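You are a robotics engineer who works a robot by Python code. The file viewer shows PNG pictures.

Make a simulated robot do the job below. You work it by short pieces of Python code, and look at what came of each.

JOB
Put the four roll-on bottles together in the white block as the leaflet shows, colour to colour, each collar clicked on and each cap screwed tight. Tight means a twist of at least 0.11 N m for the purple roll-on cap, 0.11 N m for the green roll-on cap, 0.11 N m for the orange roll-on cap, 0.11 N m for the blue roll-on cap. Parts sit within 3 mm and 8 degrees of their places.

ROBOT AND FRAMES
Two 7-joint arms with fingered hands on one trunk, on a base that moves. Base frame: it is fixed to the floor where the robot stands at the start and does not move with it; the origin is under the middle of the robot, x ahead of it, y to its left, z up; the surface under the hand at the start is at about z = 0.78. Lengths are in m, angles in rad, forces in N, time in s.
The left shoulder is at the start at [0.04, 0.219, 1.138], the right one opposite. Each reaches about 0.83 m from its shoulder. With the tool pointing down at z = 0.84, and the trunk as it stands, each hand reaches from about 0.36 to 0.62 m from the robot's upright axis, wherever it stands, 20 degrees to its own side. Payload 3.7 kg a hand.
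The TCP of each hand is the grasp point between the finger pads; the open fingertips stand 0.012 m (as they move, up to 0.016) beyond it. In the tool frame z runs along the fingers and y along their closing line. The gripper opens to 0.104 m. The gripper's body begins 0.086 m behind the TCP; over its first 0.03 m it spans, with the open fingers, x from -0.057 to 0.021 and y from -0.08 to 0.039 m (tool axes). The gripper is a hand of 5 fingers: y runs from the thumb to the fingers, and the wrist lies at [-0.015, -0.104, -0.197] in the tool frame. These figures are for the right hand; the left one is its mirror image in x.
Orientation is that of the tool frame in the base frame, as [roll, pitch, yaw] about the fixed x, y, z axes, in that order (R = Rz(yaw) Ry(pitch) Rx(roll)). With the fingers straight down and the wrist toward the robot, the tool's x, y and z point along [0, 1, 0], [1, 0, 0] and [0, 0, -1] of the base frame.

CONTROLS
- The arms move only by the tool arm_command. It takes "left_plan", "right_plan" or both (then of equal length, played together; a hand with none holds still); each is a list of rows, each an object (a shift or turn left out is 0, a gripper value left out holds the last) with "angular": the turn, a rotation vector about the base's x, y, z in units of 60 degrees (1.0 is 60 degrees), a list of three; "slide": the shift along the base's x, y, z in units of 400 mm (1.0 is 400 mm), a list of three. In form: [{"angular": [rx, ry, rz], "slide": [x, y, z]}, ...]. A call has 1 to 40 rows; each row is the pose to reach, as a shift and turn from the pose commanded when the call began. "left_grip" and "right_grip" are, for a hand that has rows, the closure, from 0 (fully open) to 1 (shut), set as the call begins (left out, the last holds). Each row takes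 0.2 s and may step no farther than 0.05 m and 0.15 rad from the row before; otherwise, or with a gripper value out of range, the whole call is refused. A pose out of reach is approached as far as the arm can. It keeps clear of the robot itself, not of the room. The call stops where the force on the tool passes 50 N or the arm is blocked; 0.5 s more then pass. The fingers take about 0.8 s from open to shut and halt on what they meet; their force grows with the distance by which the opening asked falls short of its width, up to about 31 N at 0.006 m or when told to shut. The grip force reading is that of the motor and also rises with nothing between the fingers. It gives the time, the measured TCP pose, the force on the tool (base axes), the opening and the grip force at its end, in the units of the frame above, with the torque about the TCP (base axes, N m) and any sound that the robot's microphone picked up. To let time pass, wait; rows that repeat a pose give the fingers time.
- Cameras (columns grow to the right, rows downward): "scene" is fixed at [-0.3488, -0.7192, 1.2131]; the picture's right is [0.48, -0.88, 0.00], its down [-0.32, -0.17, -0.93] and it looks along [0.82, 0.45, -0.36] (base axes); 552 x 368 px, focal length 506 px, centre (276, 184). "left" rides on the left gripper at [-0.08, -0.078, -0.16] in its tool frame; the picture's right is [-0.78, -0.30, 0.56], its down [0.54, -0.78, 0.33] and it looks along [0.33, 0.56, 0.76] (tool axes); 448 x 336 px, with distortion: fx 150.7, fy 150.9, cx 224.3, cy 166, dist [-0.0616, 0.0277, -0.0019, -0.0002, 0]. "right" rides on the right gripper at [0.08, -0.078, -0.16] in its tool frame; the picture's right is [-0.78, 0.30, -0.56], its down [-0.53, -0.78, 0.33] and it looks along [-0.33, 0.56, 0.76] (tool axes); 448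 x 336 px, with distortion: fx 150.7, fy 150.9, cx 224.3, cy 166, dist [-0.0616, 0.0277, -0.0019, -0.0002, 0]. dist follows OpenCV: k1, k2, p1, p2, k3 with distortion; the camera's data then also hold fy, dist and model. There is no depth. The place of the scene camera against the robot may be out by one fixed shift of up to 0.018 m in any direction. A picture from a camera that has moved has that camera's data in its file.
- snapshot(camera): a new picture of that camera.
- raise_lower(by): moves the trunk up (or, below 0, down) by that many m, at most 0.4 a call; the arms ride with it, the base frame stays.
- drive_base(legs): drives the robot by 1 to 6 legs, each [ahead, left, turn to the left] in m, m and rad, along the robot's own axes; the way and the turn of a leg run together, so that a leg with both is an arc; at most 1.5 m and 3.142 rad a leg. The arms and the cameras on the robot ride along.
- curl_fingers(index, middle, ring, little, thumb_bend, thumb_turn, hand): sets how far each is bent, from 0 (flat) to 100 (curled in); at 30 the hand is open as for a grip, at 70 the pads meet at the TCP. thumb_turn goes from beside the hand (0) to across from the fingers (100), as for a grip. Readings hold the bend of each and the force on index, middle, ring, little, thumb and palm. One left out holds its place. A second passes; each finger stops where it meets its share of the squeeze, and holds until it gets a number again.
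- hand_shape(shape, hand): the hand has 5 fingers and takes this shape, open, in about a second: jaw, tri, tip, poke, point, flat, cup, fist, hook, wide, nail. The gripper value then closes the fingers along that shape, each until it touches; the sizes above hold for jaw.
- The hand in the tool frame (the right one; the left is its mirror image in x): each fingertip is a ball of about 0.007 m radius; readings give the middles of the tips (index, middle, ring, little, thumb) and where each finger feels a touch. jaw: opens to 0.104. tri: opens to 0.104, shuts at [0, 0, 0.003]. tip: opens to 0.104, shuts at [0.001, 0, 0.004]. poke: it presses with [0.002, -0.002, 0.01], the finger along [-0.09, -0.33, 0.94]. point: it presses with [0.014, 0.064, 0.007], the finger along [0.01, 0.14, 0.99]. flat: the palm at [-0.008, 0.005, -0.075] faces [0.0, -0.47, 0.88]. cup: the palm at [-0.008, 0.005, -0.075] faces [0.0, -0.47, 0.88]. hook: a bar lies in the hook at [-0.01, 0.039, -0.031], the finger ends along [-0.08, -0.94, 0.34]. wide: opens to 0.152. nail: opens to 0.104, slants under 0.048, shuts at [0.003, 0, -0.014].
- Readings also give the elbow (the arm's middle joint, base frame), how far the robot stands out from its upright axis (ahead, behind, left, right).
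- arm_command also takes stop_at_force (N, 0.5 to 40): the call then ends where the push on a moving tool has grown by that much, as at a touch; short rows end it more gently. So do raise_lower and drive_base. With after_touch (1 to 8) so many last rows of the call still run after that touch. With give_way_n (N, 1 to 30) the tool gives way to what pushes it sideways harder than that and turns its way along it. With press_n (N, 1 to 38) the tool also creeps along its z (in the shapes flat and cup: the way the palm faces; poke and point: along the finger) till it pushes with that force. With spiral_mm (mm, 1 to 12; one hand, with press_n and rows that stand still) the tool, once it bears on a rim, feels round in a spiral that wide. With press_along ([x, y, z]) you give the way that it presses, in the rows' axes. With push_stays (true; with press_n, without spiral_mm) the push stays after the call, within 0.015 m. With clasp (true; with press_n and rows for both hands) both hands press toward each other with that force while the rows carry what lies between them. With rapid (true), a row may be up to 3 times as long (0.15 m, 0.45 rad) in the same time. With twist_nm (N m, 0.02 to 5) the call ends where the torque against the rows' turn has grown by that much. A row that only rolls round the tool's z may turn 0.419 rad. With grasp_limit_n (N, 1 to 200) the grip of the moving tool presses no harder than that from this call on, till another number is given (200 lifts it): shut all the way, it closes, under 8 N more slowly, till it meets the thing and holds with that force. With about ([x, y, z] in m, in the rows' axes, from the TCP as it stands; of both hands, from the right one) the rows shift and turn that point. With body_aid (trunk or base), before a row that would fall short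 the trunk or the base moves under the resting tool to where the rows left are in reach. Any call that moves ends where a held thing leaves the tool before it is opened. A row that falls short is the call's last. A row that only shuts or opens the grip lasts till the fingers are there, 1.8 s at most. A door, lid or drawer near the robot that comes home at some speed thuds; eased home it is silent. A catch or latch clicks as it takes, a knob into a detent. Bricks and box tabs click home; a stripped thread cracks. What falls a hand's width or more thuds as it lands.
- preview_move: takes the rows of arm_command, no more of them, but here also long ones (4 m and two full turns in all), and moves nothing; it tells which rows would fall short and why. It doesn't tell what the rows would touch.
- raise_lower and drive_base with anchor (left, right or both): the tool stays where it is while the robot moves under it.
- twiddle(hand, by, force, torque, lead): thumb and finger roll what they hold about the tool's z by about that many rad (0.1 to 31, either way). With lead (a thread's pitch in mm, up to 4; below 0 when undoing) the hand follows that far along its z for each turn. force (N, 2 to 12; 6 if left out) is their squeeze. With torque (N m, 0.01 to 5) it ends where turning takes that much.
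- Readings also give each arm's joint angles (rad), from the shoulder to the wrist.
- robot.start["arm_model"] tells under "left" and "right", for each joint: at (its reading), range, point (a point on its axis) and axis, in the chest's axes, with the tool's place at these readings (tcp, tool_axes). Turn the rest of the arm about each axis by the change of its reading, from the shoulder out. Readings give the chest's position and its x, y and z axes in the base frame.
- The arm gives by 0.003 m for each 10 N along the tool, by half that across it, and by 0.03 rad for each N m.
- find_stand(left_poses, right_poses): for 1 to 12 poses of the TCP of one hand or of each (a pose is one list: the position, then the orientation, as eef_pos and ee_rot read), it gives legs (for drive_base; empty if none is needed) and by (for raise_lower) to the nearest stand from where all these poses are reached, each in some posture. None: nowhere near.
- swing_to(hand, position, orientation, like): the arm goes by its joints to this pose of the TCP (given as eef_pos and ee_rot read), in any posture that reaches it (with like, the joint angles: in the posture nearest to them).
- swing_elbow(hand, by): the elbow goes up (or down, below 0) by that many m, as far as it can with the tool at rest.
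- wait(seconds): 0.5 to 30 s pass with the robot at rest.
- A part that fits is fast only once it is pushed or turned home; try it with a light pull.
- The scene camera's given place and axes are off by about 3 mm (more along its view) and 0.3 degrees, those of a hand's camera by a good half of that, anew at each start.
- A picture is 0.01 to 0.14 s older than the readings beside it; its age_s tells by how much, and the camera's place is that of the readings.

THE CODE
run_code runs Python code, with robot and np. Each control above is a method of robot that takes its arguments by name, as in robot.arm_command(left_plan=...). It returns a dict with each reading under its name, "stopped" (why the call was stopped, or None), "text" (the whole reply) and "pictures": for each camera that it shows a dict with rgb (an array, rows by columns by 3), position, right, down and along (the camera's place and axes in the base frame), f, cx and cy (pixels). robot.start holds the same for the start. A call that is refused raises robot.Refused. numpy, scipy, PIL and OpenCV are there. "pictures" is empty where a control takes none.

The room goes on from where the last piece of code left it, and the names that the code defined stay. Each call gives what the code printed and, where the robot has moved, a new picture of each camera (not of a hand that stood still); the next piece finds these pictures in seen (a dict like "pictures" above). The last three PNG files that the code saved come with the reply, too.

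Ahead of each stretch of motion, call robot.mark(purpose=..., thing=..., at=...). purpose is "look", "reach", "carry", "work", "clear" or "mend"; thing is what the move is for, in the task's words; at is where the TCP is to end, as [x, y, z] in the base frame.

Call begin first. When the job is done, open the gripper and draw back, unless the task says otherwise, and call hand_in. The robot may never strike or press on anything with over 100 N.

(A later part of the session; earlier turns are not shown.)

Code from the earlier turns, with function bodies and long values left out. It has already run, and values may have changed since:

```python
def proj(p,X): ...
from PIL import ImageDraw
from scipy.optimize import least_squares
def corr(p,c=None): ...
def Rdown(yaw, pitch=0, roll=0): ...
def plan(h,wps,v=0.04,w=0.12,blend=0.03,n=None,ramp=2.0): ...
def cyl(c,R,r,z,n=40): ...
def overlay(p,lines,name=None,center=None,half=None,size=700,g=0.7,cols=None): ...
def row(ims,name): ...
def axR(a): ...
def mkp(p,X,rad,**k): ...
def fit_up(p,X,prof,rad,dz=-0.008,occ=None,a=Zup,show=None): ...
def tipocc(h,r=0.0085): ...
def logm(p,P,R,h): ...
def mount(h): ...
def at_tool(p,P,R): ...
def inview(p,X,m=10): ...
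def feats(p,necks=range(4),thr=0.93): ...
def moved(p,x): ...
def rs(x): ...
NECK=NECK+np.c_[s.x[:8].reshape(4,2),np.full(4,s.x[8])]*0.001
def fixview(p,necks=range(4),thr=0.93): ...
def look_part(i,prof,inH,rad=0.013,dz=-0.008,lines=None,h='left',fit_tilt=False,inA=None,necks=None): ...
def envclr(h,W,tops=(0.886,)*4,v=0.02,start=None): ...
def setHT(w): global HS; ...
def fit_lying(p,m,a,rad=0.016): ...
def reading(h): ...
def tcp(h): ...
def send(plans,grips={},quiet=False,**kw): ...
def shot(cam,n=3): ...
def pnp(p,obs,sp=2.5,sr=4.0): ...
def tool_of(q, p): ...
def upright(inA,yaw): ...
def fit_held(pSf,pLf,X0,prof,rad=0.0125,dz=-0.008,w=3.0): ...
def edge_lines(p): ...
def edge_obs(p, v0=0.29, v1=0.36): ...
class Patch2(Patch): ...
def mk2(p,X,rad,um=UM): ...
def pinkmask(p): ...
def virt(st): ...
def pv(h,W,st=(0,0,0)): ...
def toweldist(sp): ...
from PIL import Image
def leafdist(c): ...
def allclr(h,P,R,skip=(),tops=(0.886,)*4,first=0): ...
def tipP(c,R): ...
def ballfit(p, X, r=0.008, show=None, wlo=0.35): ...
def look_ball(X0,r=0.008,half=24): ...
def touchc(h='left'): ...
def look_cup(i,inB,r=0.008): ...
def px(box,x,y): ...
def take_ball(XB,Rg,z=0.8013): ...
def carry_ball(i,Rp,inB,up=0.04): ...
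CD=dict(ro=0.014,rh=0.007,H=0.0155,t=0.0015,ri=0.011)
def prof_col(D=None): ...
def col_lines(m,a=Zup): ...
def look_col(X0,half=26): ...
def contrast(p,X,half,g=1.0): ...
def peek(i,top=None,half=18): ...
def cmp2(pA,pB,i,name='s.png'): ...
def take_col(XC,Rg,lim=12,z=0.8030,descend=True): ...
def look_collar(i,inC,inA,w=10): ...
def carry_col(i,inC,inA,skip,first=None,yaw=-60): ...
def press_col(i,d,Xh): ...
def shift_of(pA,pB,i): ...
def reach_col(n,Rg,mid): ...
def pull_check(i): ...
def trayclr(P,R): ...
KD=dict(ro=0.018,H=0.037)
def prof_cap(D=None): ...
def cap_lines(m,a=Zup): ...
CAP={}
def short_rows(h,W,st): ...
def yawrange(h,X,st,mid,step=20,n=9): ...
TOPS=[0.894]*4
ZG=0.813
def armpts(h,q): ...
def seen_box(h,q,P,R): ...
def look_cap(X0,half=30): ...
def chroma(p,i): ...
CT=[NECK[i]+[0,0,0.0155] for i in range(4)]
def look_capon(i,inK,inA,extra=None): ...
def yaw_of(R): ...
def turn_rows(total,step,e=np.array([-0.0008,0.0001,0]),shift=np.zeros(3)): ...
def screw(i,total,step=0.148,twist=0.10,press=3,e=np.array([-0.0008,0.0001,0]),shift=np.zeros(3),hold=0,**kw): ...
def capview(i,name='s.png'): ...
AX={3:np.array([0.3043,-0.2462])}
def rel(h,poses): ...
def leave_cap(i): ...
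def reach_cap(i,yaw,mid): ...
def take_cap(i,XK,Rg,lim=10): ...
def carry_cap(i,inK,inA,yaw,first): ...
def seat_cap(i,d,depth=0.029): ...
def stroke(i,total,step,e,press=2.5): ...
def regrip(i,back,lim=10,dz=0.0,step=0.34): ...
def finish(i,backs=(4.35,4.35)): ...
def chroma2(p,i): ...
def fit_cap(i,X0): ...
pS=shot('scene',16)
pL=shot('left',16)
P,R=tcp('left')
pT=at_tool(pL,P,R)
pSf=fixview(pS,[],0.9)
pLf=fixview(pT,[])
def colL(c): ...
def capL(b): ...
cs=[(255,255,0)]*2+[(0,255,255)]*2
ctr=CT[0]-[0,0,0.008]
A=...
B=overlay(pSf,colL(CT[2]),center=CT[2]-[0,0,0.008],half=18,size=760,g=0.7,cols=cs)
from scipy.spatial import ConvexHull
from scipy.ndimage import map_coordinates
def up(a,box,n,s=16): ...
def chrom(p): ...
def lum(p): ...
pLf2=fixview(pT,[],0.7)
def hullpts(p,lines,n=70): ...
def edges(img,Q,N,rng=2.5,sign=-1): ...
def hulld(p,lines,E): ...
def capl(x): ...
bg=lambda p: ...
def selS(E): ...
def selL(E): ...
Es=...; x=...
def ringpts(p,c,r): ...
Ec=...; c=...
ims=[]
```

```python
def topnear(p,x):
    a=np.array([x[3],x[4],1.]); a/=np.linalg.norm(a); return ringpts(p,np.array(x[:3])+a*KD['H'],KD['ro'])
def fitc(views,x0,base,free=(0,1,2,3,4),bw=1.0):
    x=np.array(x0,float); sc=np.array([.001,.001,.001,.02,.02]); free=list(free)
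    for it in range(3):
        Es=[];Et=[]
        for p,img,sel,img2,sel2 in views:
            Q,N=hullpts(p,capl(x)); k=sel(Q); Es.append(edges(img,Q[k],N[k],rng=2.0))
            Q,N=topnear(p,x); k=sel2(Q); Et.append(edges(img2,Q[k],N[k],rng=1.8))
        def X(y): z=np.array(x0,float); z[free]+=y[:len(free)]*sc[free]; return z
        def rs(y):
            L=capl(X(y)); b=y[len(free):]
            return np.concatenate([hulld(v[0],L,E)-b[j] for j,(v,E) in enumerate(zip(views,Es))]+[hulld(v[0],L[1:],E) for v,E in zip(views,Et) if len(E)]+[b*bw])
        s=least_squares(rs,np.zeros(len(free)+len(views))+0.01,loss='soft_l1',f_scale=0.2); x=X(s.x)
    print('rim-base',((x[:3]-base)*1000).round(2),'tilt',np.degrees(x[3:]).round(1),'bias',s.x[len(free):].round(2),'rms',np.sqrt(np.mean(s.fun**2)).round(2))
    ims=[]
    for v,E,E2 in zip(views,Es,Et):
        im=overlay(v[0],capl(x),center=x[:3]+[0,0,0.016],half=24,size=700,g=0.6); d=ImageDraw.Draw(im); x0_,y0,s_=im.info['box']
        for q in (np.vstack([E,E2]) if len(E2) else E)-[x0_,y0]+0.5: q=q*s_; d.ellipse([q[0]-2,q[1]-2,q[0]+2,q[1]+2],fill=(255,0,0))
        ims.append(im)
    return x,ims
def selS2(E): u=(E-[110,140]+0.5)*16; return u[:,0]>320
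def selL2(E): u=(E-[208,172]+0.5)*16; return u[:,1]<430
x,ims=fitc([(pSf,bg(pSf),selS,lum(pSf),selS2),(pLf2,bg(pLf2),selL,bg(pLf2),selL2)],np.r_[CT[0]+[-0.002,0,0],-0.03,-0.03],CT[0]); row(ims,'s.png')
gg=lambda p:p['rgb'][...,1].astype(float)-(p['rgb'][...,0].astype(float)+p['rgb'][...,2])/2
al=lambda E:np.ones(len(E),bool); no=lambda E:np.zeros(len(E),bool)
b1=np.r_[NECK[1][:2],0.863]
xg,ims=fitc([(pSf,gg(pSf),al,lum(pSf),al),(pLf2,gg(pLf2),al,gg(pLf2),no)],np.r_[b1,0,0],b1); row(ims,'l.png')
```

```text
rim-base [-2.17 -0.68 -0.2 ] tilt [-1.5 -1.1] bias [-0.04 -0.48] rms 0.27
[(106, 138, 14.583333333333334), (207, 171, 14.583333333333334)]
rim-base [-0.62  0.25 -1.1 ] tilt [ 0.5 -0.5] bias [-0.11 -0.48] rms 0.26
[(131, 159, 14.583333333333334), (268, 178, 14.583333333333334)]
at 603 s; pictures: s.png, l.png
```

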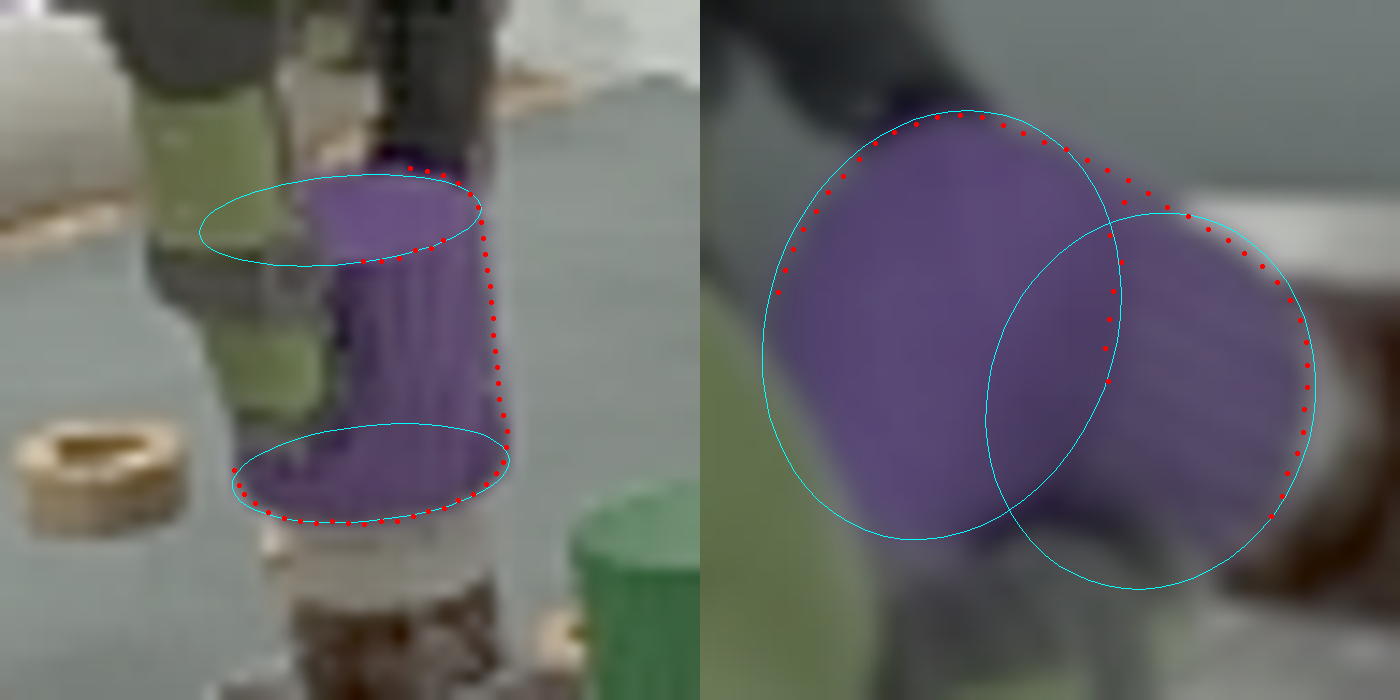

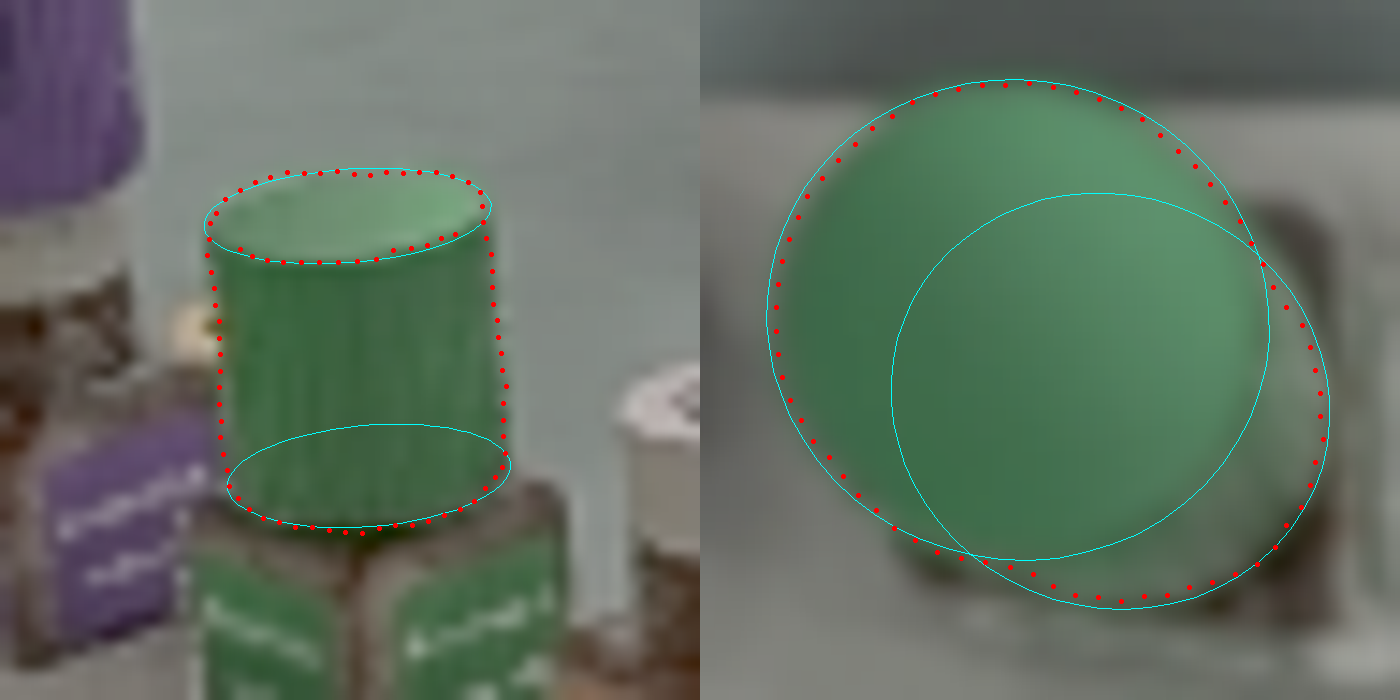

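```python
P1,R=tcp('left'); Pm0=reading('left')[0]; R0=Rdown(yaw_of(R)); rim=P1+R@[0,0,0.0246]; Pn=rim+[0.0014,0.0004,0]-R0@[0,0,0.0246]
robot.mark(purpose='carry',thing='purple roll-on cap',at=(Pn-[0,0,0.023]).tolist())
ps=[(Pn+[0,0,0.0008],R0)]*2+[(Pn-[0,0,z],R0) for z in np.arange(0.002,0.0285,0.005)]
r=send({'left':ps},stop_at_force=3.5); print('travel',((reading('left')[0]-Pm0)*1000).round(1)); inA=np.array([0,0,-1.]); inK=np.array([0.0004,-0.0018,-0.0114]); look_capon(0,inK,inA)
```

```text
est left [ 0.3441 -0.0328  0.8921] reading-commanded [ 0.7 -1.2 -0. ]
t 605.3 stopped: stopped in row 8 (left hand): the force on the tool changed by as much as was asked; the commanded pose now lies on the row's line, as far along as the tool got
  left pos [0.3446, -0.0336, 0.8921] rot [-3.14, 0.003, 1.947] F [-0.2, 0.6, 0.1] T [0.04, -0.01, 0.02] w 0.0296 gf 10.1 ff [9.9, 0.1, 0.0, 0.0, 9.9, 0.0] q [1.74, 0.93, -1.91, 2.33, 1.02, -1.78, 2.28]
  > left_touch: [[0.0002, 0.014, 0.004], -, -, -, [0.0001, -0.0201, 0.0029]]
  > left joints allow a turn about the tool's z of: [4.887, -0.873]
  > stopped in row 8 (left hand): the force on the tool changed by as much as was asked; the commanded pose now lies on the row's line, as far along as the tool got
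travel [  2.7   1.1 -22.5]
fixview scene [('d', 1), ('d', 2), ('d', 3)] [-0.1  0.1 -0.1  0.1  0.2  0.1] [ 0.  -0.   0.  -0.  -0.1  0. ]
fixview left [('d', 1), ('d', 2)] [ 0.5 -1.   0.1 -0.9 -0.4 -0.4] [ 0.  -0.1  0.   0.1]
cap rim - collar top: by arm [ -1.3   1.4 -22.1] by hand camera [ -0.7   0.2 -22.1] tilt [0.  0.1]
[(107, 147, 15.0), (200, 166, 12.5)]
[(107, 147, 15.0), (200, 166, 12.5)]
at 605 s; pictures: scene, left, s.png, l.png
```

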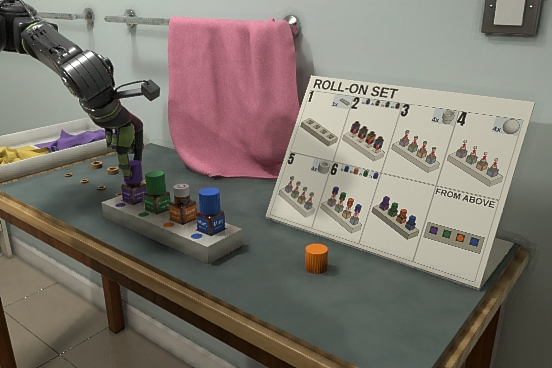

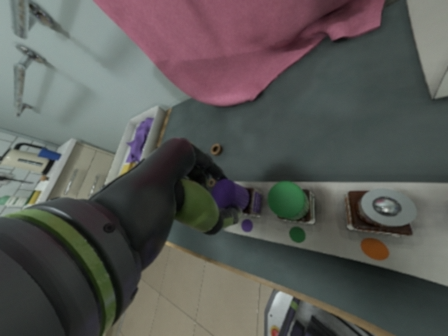

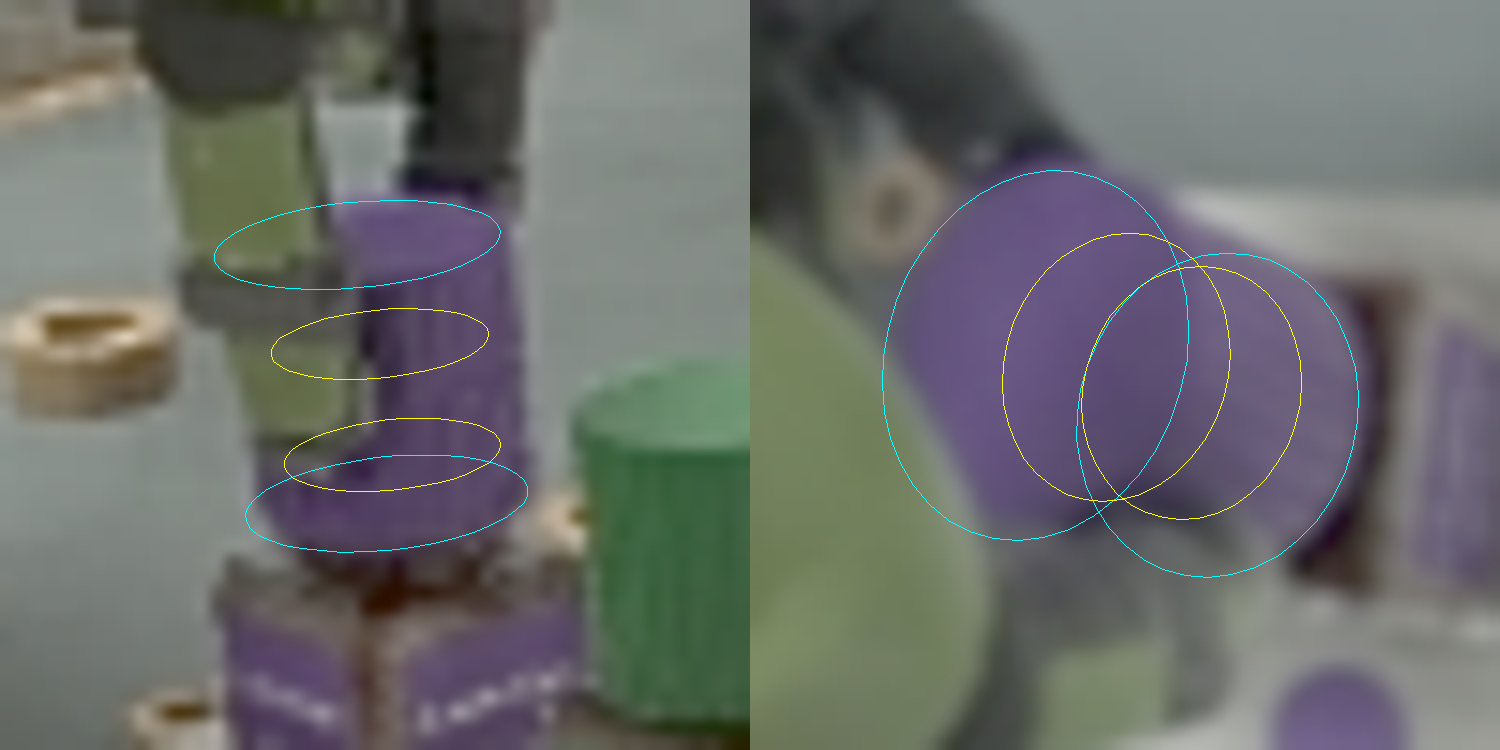

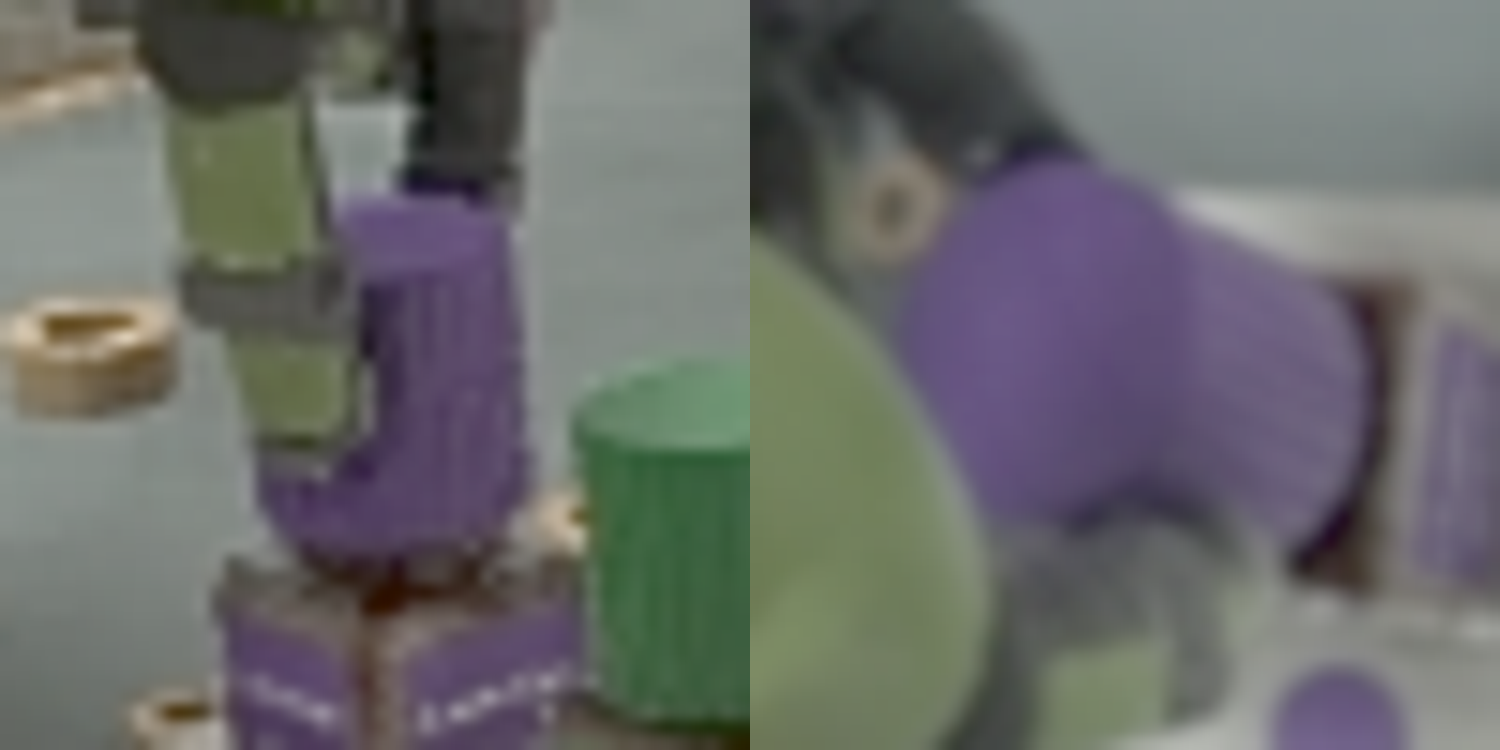

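```python
e=np.array([0.0002,-0.0028,0]); P,R=tcp('left'); AX[0]=(P+R@e)[:2]; print(AX[0]); setHT(0.036)
w=min(allclr('left',*p,skip=('cap0','b0'),tops=TOPS) for p in turn_rows(4.45,0.148,e)); print(w)
if w[0]>0.004: r=stroke(0,4.45,0.148,e); capview(0)
```

```text
[ 0.34141054 -0.03362258]
(0.0091, 'b1', 1)
t 611.9 stopped: None
  left pos [0.3401, -0.0332, 0.8895] rot [-3.14, 0.002, -2.503] F [0.3, -0.2, 1.7] T [-0.01, 0.0, 0.01] w 0.029 gf 10.0 ff [10.0, 0.1, 0.0, 0.1, 10.0, 0.0] q [1.57, 0.75, -1.7, 1.67, 1.89, -2.0, -2.58]
  > left_touch: [[-0.0005, 0.0148, 0.0037], -, -, -, [-0.0008, -0.0198, 0.0027]]
  > left joints allow a turn about the tool's z of: [0.524, -5.236]
turned 255.0 total 255.0 yaw now 126.6 moved [-4.5  0.4 -2.6] heard None
fixview scene [('d', 0), ('d', 1), ('d', 2), ('d', 3)] [-0.1  0.1 -0.   0.   0.2  0.2] [-0.  -0.   0.1  0.  -0.  -0.  -0.   0. ]
[(104, 148, 10.714285714285714), (104, 148, 10.714285714285714)]
at 612 s; pictures: scene, left, s.png
```

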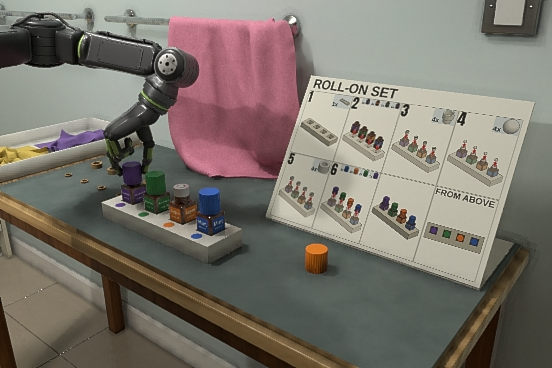

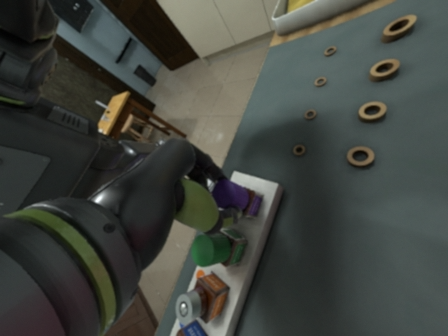

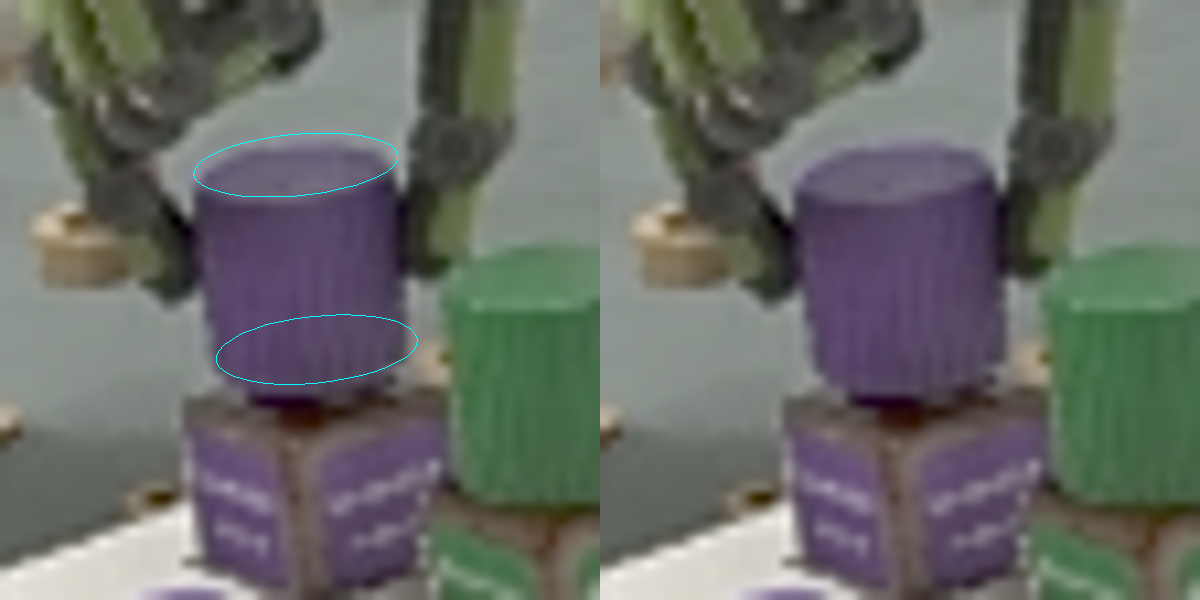

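```python
AX[0]=np.array([0.3417,-0.0343]); r=finish(0)
```

```text
est left [ 0.3417 -0.0342  0.8901] reading-commanded [ 0.9  1.5 -1.6]
t 617.1 stopped: None
  left pos [0.3426, -0.0328, 0.8886] rot [3.14, 0.004, 1.85] F [0.06, -0.13, 0.16] T [0.01, 0.02, 0.01] w 0.0336 gf 8.8 ff [2.0, 0.0, 0.0, 0.0, 2.0, 0.0] q [1.65, 0.98, -1.83, 2.36, 0.93, -1.78, 2.17]
  > left_touch: [[-0.0002, 0.0169, 0.0042], -, -, -, [-0.0017, -0.0192, 0.0029]]
  > left joints allow a turn about the tool's z of: [4.887, -0.873]
t 623.9 stopped: None
  left pos [0.3409, -0.0322, 0.8878] rot [-3.138, -0.003, -2.5] F [-0.7, -0.1, 0.8] T [0.04, 0.02, 0.04] w 0.0317 gf 10.5 ff [9.2, 0.0, 0.1, 0.1, 8.6, 0.1] q [1.52, 0.75, -1.64, 1.66, 1.86, -2.03, -2.58]
  > left_touch: [[-0.0025, 0.0167, 0.0043], -, -, -, [-0.0011, -0.0182, 0.002]]
  > left joints allow a turn about the tool's z of: [0.524, -5.236]
turned 249.2 total 504.2 yaw now 126.8 moved [-1.7  0.6 -0.8] heard None
  est left [ 0.3417 -0.0343  0.8879] reading-commanded [ 0.7 -0.9 -1.4]
t 628.9 stopped: None
  left pos [0.3424, -0.0352, 0.8866] rot [3.14, 0.0, 1.85] F [-0.13, -0.21, 0.07] T [0.04, -0.04, 0.0] w 0.0289 gf 10.0 ff [5.0, 0.0, 0.0, 0.1, 5.3, 0.1] q [1.6, 0.98, -1.78, 2.35, 0.92, -1.8, 2.16]
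  > left_touch: [[0.0003, 0.0165, 0.0043], -, -, -, [0.0003, -0.0173, 0.0025]]
  > left joints allow a turn about the tool's z of: [4.887, -0.873]
t 634.9 stopped: stopped in row 27 (left hand): the torque grew by the amount asked; the commanded pose is now the measured one
  left pos [0.3416, -0.0345, 0.8856] rot [3.137, -0.003, -1.82] F [-0.6, 1.2, 1.0] T [0.01, 0.03, 0.0] w 0.0289 gf 9.8 ff [10.0, 0.1, 0.0, 0.0, 9.2, 0.0] q [1.48, 0.86, -1.58, 1.57, 2.06, -1.84, -2.1]
  > left_touch: [[0.0004, 0.0166, 0.0048], -, -, -, [0.0005, -0.0179, 0.0034]]
  > left joints allow a turn about the tool's z of: [1.222, -4.538]
  > stopped in row 27 (left hand): the torque grew by the amount asked; the commanded pose is now the measured one
turned 210.3 total 714.5 yaw now 165.7 moved [-0.8  0.7 -1. ] heard None
fixview scene [('d', 0), ('d', 1), ('d', 2), ('d', 3)] [-0.   0.1 -0.  -0.1  0.2  0.2] [-0.   0.   0.1 -0.  -0.  -0.  -0.  -0. ]
[(104, 148, 10.714285714285714), (104, 148, 10.714285714285714)]
at 635 s; pictures: scene, left, s.png
```

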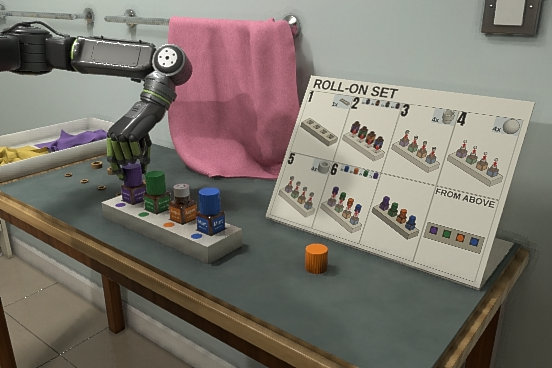

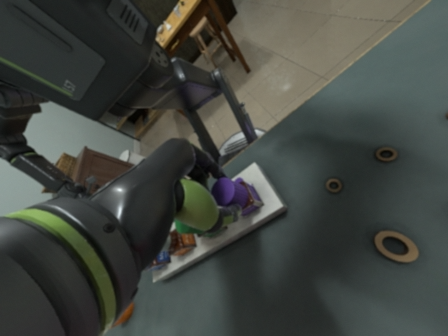

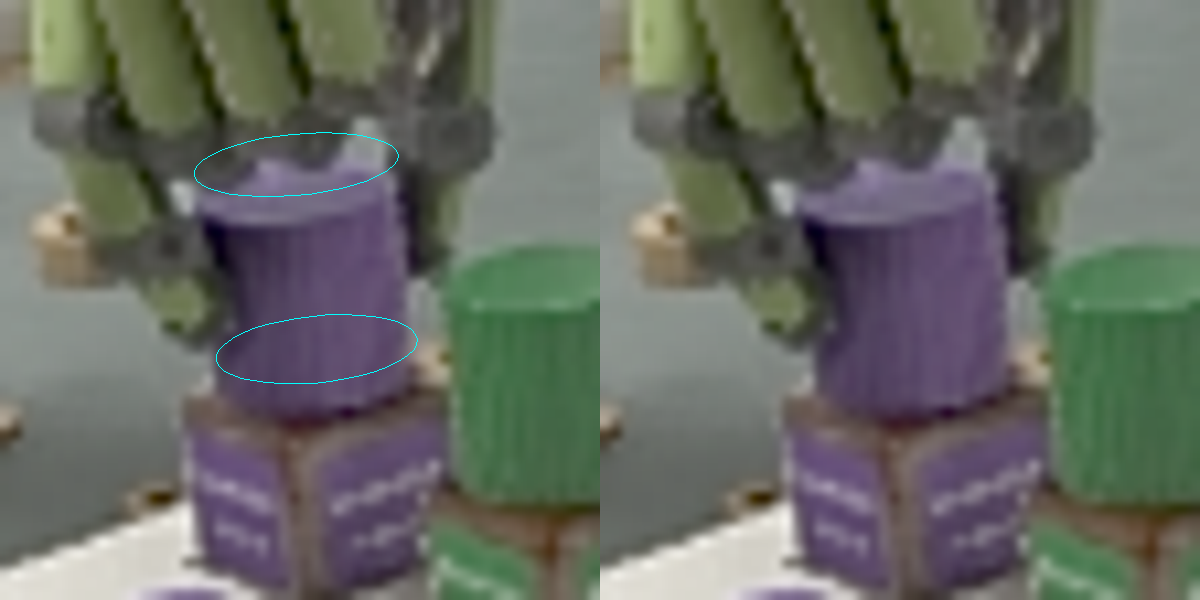

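```python
e=np.array([0.0004,-0.0006,0]); r=screw(0,0.49,step=0.07,twist=0.10,press=0,e=e,hold=1); print(r['text'])
```

```text
est left [ 0.3418 -0.0345  0.8856] reading-commanded [ 0.4 -0.5  0.2]
t 636.0 stopped: stopped in row 3 (left hand): the torque grew by the amount asked; the commanded pose is now the measured one
  left pos [0.3421, -0.0349, 0.8858] rot [3.134, -0.002, -1.941] F [-1.0, 0.8, 1.7] T [-0.02, -0.02, 0.11] w 0.0273 gf 10.3 ff [10.8, 0.0, 0.1, 0.0, 9.8, 0.0] q [1.47, 0.83, -1.58, 1.57, 2.02, -1.89, -2.18]
  > left_touch: [[0.0001, 0.0173, 0.0037], -, -, -, [-0.0014, -0.017, 0.0033]]
  > left joints allow a turn about the tool's z of: [1.047, -4.712]
  > stopped in row 3 (left hand): the torque grew by the amount asked; the commanded pose is now the measured one
turned 6.9 total 721.4 yaw now 158.8 moved [ 0.5 -0.4  0.2] heard None
time_s: 636.0
left_eef_pos: [0.3421, -0.0349, 0.8858]
left_ee_rot: [3.134, -0.002, -1.941]
left_force: [-1.0, 0.8, 1.7]
left_torque: [-0.02, -0.02, 0.11]
left_width: 0.0273
left_gripper_force: 10.3
left_shape: tip
left_bend: [58.0, 100.0, 100.0, 100.0, 60.0, 100.0]
left_finger forces: [10.8, 0.0, 0.1, 0.0, 9.8, 0.0]
left_fingertips: [[0.0016, 0.0216, 0.0038], [0.0087, -0.0016, -0.0577], [0.0252, -0.0052, -0.0651], [0.0369, -0.0046, -0.0709], [-0.0013, -0.0228, 0.0028]]
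left_touch: [[0.0001, 0.0173, 0.0037], -, -, -, [-0.0014, -0.017, 0.0033]]
left_joint angles: [1.47, 0.827, -1.576, 1.566, 2.025, -1.89, -2.183]
left_elbow: [0.3257, 0.1852, 1.1089]
right_eef_pos: [-0.0383, -0.5491, 0.7133]
right_ee_rot: [3.139, -0.004, 1.566]
right_force: [0.3, -0.5, -0.4]
right_torque: [-0.03, -0.01, 0.02]
right_width: 0.0333
right_gripper_force: 0.0
right_shape: tri
right_bend: [58.0, 58.0, 95.0, 96.0, 58.0, 100.0]
right_finger forces: [0.0, 0.0, 0.0, 0.0, 0.1, 0.1]
right_fingertips: [[0.0077, 0.023, 0.0038], [-0.0086, 0.0242, 0.0033], [-0.0252, -0.0069, -0.0558], [-0.0367, -0.0079, -0.0616], [0.0001, -0.024, 0.0034]]
right_joint angles: [0.559, 1.593, -1.41, 1.976, -2.086, 0.15, -3.0]
right_elbow: [-0.3493, -0.5527, 1.1246]
left joints allow a turn about the tool's z of: [1.047, -4.712]
trunk travel left (down, up): [-0.366, 0.106]
robot x, y, heading: [-0.1226, -0.0618, -0.521]
stands out: [0.561, 0.364, 0.505, 0.598]
chest position: [-0.1226, -0.0612, 1.1304]
chest axes: [[0.8672, -0.4979, -0.0011], [0.4979, 0.8672, 0.0003], [0.0008, -0.0008, 1.0]]
stopped in row 3 (left hand): the torque grew by the amount asked; the commanded pose is now the measured one
at 636 s; pictures: scene, left
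```

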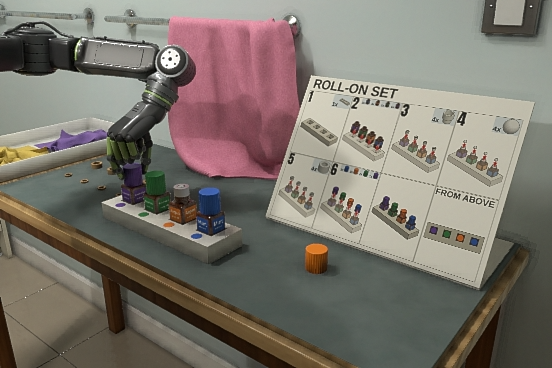

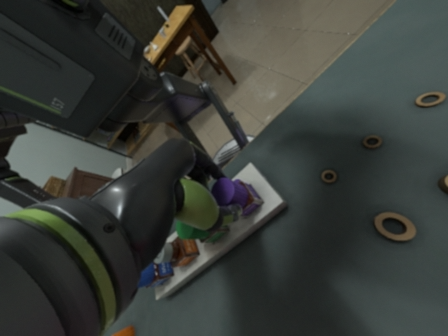

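```python
r=screw(0,0.16,step=0.035,twist=0.09,press=0,e=e,hold=1)
```

```text
est left [ 0.342  -0.0345  0.8855] reading-commanded [ 0.9  0.1 -0.5]
t 638.3 stopped: None
  left pos [0.3428, -0.0344, 0.8851] rot [3.132, 0.0, -2.103] F [0.9, 2.3, 2.0] T [0.03, 0.01, 0.23] w 0.028 gf 10.0 ff [11.0, 0.0, 0.0, 0.0, 10.5, 0.1] q [1.56, 0.78, -1.72, 1.57, 2.03, -1.89, -2.33]
  > left_touch: [[-0.0001, 0.0183, 0.0043], -, -, -, [-0.0004, -0.0169, 0.0029]]
  > left joints allow a turn about the tool's z of: [0.873, -4.887]
turned 9.3 total 730.7 yaw now 149.5 moved [ 0.7  0.5 -0.7] heard None
at 638 s; pictures: scene, left
```

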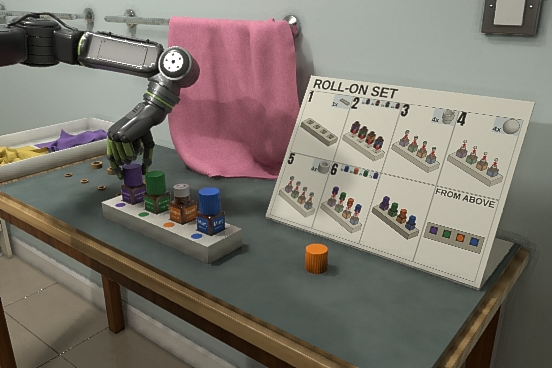

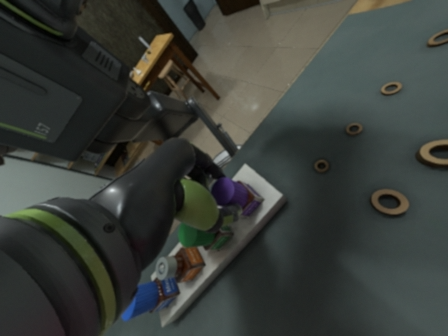

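```python
r=leave_cap(0)
P,R=tcp('left'); setHT(0.052)
for yaw in (-45,-60,-75,-90,-105):
    Rg=Rdown(yaw); c=np.array([*CAP[2][:2],ZG]); Ph=tipP(c,Rg)+[0,0,0.036]
    W=[(np.array([0.338,-0.12,0.95]),Rdown(149.5+0.25*((yaw-149.5)%360))),(np.array([0.328,-0.33,0.95]),Rdown(149.5+0.8*((yaw-149.5)%360))),(Ph+[0,0,0.03],Rg),(Ph,Rg)]
    ps=plan('left',W,v=0.033,w=0.13)
    print(yaw,len(ps),min(allclr('left',*p,skip=('cap2',),tops=TOPS) for p in ps),allclr('left',tipP(c,Rg),Rg,skip=('cap2',),tops=TOPS),pv('left',W+[(tipP(c,Rg),Rg)]))
```

```text
est left [ 0.3418 -0.035   0.9272] reading-commanded [-0.8 -1.6 -1.2]
t 641.5 stopped: None
  left pos [0.3412, -0.0361, 0.9263] rot [3.135, -0.002, -2.108] F [0.1, -0.3, 0.0] T [0.03, -0.03, 0.01] w 0.053 gf 0.1 ff [0.0, 0.0, 0.1, 0.0, 0.0, 0.0] q [1.72, 0.78, -1.82, 1.59, 2.14, -1.89, -2.33]
  > left joints allow a turn about the tool's z of: [0.873, -4.887]
fixview scene [('d', 0), ('d', 1), ('d', 2), ('d', 3)] [-0.   0.1 -0.   0.   0.2  0.2] [-0.   0.   0.1  0.  -0.  -0.1 -0.   0. ]
[(104, 148, 10.714285714285714), (104, 148, 10.714285714285714)]
-45 25 (0.0211, 'b0', 3) (0.0571, 'leaf', 7) every row is in reach
-60 24 (0.0212, 'b0', 3) (0.0539, 'leaf', 7) every row is in reach
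-75 22 (0.0213, 'b0', 3) (0.0538, 'leaf', 7) every row is in reach
-90 20 (0.0215, 'b0', 3) (0.0569, 'leaf', 7) every row is in reach
-105 18 (0.0218, 'b0', 3) (0.063, 'leaf', 7) every row is in reach
at 642 s; pictures: scene, left, s.png
```

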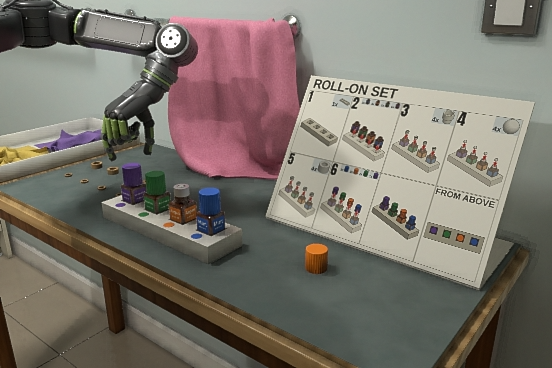

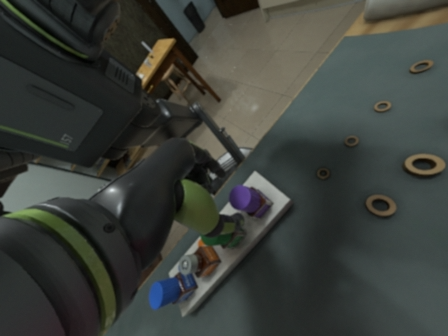

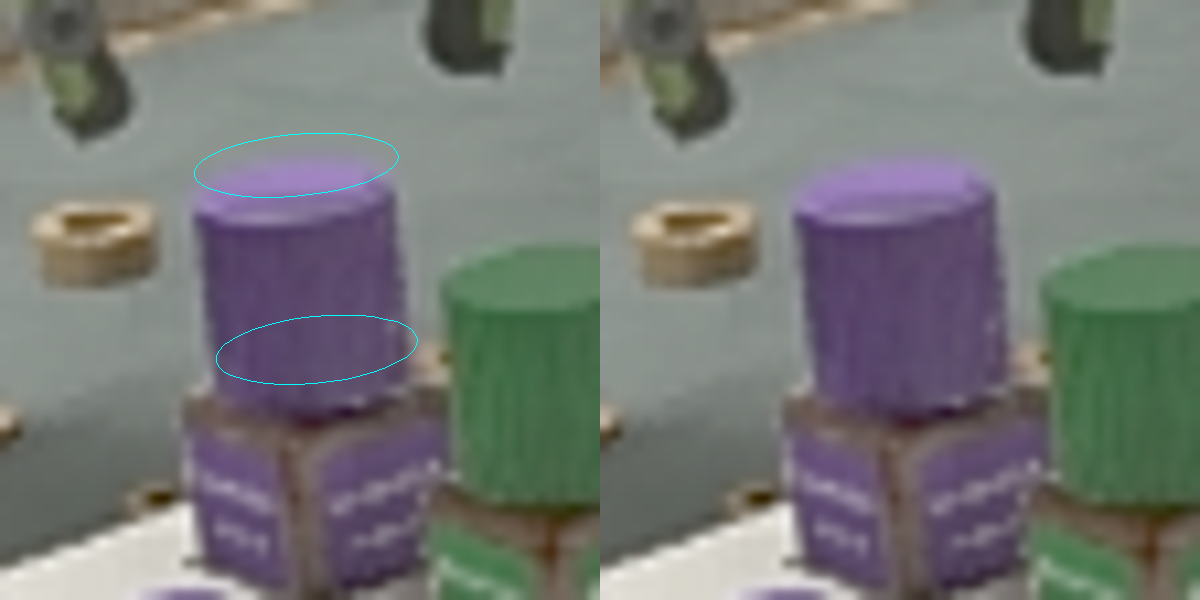

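```python
yaw=-65
XK,Rg=reach_cap(2,yaw,lambda P,R,Ph,Rg:[(np.array([0.338,-0.12,0.945]),Rdown(149.5+0.25*((yaw-149.5)%360))),(np.array([0.328,-0.33,0.945]),Rdown(149.5+0.8*((yaw-149.5)%360)))])
XK2=fit_cap(2,CAP[2]); print(XK,XK2)
```

```text
24 (0.021, 'b0', 3) every row is in reach (0.0535, 'leaf', 7)
  est left [ 0.3261 -0.4423  0.8523] reading-commanded [ 0.4  2.4 -1. ]
t 647.2 stopped: None
  left pos [0.3264, -0.4406, 0.8516] rot [3.139, -0.001, 0.432] F [0.7, 0.2, -1.0] T [0.03, 0.04, 0.02] w 0.0515 gf 0.0 ff [0.0, 0.0, 0.0, 0.0, 0.1, 0.0] q [1.76, -0.05, -2.19, 1.17, 1.53, -0.54, 0.79]
  > left joints allow a turn about the tool's z of: [1.047, -1.222]
cap [ 0.3248 -0.444   0.828 ] moved [-1.2 -1.   0. ] res 3.7 in tool [-1.9  1.  24.3]
[(210, 167, 10.0), (283, 221, 8.823529411764707)]
cap [ 0.3255 -0.4442  0.828 ] res 9.6 in tool [-1.4  1.4 24.3]
[(210, 167, 10.0), (210, 167, 10.0)]
[ 0.32483998 -0.44395782  0.828     ] [ 0.32549263 -0.44418679  0.828     ]
at 647 s; pictures: scene, left, l.png
```

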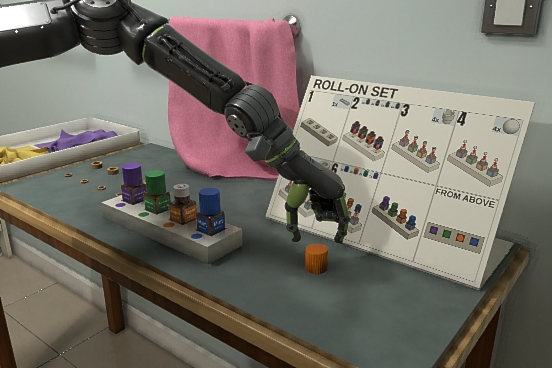

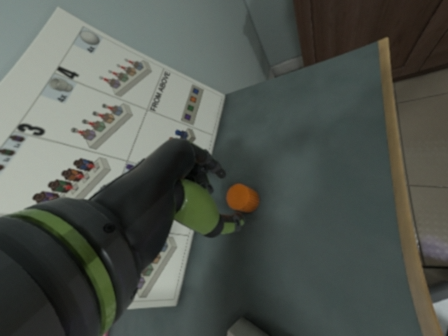

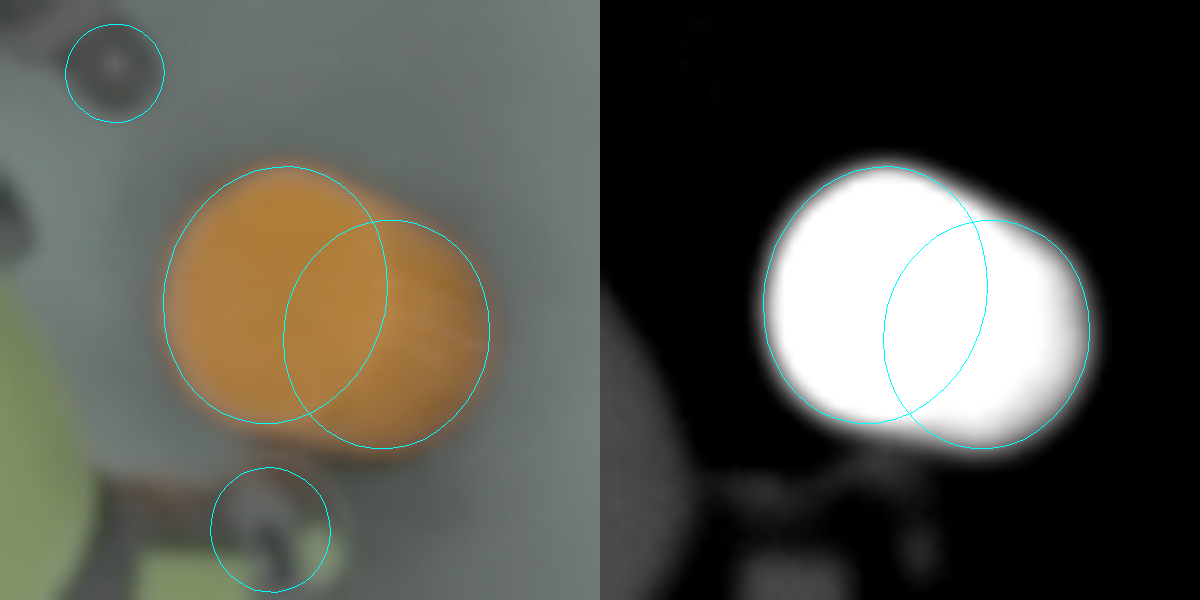

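```python
XK=0.3*XK+0.7*XK2; inK,inA=take_cap(2,XK,Rg); print(inK,inA)
```

```text
est left [ 0.3257 -0.4445  0.818 ] reading-commanded [ 0.5 -1.1  1.3]
t 648.5 stopped: None
  left pos [0.3261, -0.4453, 0.8189] rot [-3.14, -0.003, 0.434] F [-0.1, 0.6, 0.4] T [0.02, 0.0, 0.01] w 0.0515 gf 0.1 ff [0.1, 0.0, 0.1, 0.0, 0.1, 0.1] q [1.61, -0.04, -2.09, 1.1, 1.38, -0.59, 0.78]
  > left joints allow a turn about the tool's z of: [0.175, -1.222]
  est left [ 0.3256 -0.4442  0.8176] reading-commanded [0.  0.2 0.5]
t 650.0 stopped: None
  left pos [0.3256, -0.444, 0.8181] rot [-3.14, -0.001, 0.434] F [-0.1, 0.16, 0.08] T [0.01, 0.0, 0.02] w 0.0298 gf 9.8 ff [9.1, 0.1, 0.0, 0.0, 9.1, 0.1] q [1.61, -0.03, -2.07, 1.11, 1.36, -0.61, 0.78]
  > left_touch: [[0.0, 0.0151, 0.0048], -, -, -, [-0.0012, -0.0199, 0.0028]]
  > left joints allow a turn about the tool's z of: [0.175, -1.222]
touch middle [-0.6 -2.4  3.8] [[-0.0007, 0.02, 0.0038], [0.009, -0.0036, -0.0516], [0.0256, -0.0072, -0.0588], [0.0364, -0.0084, -0.0657], [0.0, -0.0254, 0.0036]]
[(199, 166, 10.0), (286, 227, 10.0)]
[-0.0006   -0.0024   -0.011375] [ 5.00881925e-05 -7.95772484e-05 -9.99999996e-01]
at 650 s; pictures: scene, left, l.png
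```

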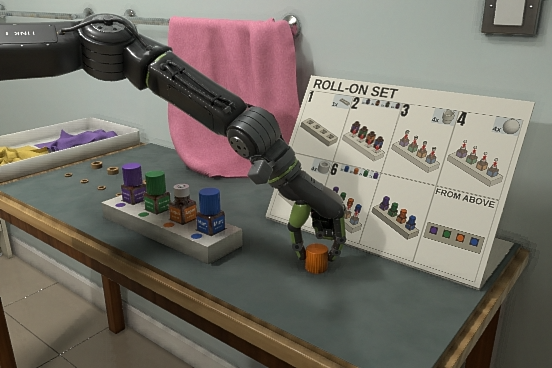

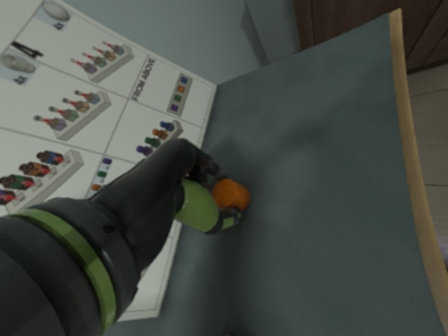

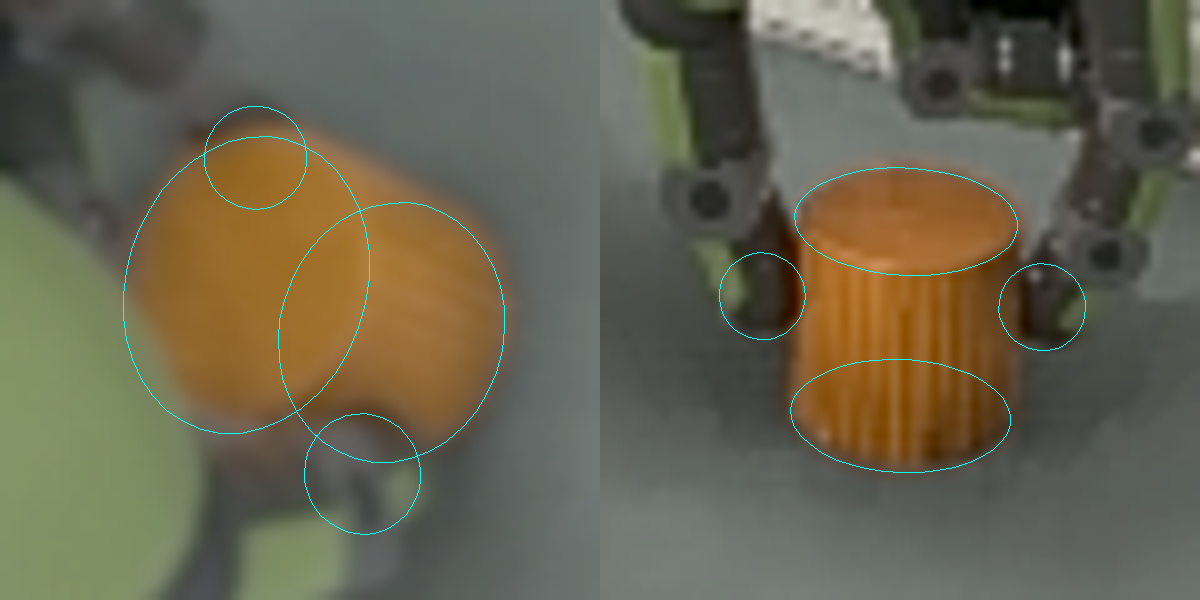

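```python
AOFF=np.array([-0.0021,0.0009,0]); inA=np.array([0,1e-5,-1.])
c0,a0=carry_cap(2,inK,inA,25,lambda P,R,Pp,Rp:[(P+[0,0,0.035],R),(np.array([0.324,-0.37,0.925]),Rdown(-35)),(np.array([0.320,-0.27,0.943]),Rdown(2)),(np.array([0.3185,-0.20,0.943]),Rdown(20))])
```

```text
20 (0.0326, 'b1', 0) 0.016 every row is in reach
rim over last rows [[-1.0, -103.0, 27.0], [-1.0, -79.0, 29.0], [-2.0, -52.0, 29.0], [-2.0, -24.0, 27.0], [-2.0, -2.0, 21.0], [-2.0, 0.0, 14.0], [-2.0, 0.0, 10.0], [-2.0, 0.0, 6.0], [-2.0, 0.0, 3.0], [-2.0, 0.0, 3.0]]
  est left [ 0.3185 -0.1731  0.9173] reading-commanded [-0.4  2.   0.1]
t 654.4 stopped: None
  left pos [0.3182, -0.1717, 0.9174] rot [-3.141, -0.004, 2.001] F [1.0, -0.7, 0.2] T [0.0, 0.0, 0.03] w 0.0292 gf 9.6 ff [9.4, 0.0, 0.0, 0.0, 9.4, 0.1] q [1.98, 0.34, -2.08, 1.98, 1.41, -1.62, 2.52]
  > left_touch: [[0.0008, 0.0152, 0.0043], -, -, -, [0.0002, -0.0201, 0.0033]]
  > left joints allow a turn about the tool's z of: [1.745, -1.222]
fixview scene [('d', 0), ('d', 1), ('d', 2), ('d', 3)] [-0.1  0.  -0.   0.   0.2  0.3] [ 0.   0.   0.   0.  -0.  -0.1  0.   0. ]
fixview left [('d', 2), ('d', 3)] [ 1.  -0.2 -0.  -0.2 -0.9 -0.5] [ 0.  -0.1  0.   0. ]
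cap rim - collar top: by arm [-1.9  0.9  3. ] by hand camera [-0.6  0.7  3. ] tilt [ 0.  -0.1]
[(155, 157, 15.0), (206, 168, 12.5)]
[(155, 157, 15.0), (206, 168, 12.5)]
at 654 s; pictures: scene, left, s.png, l.png
```

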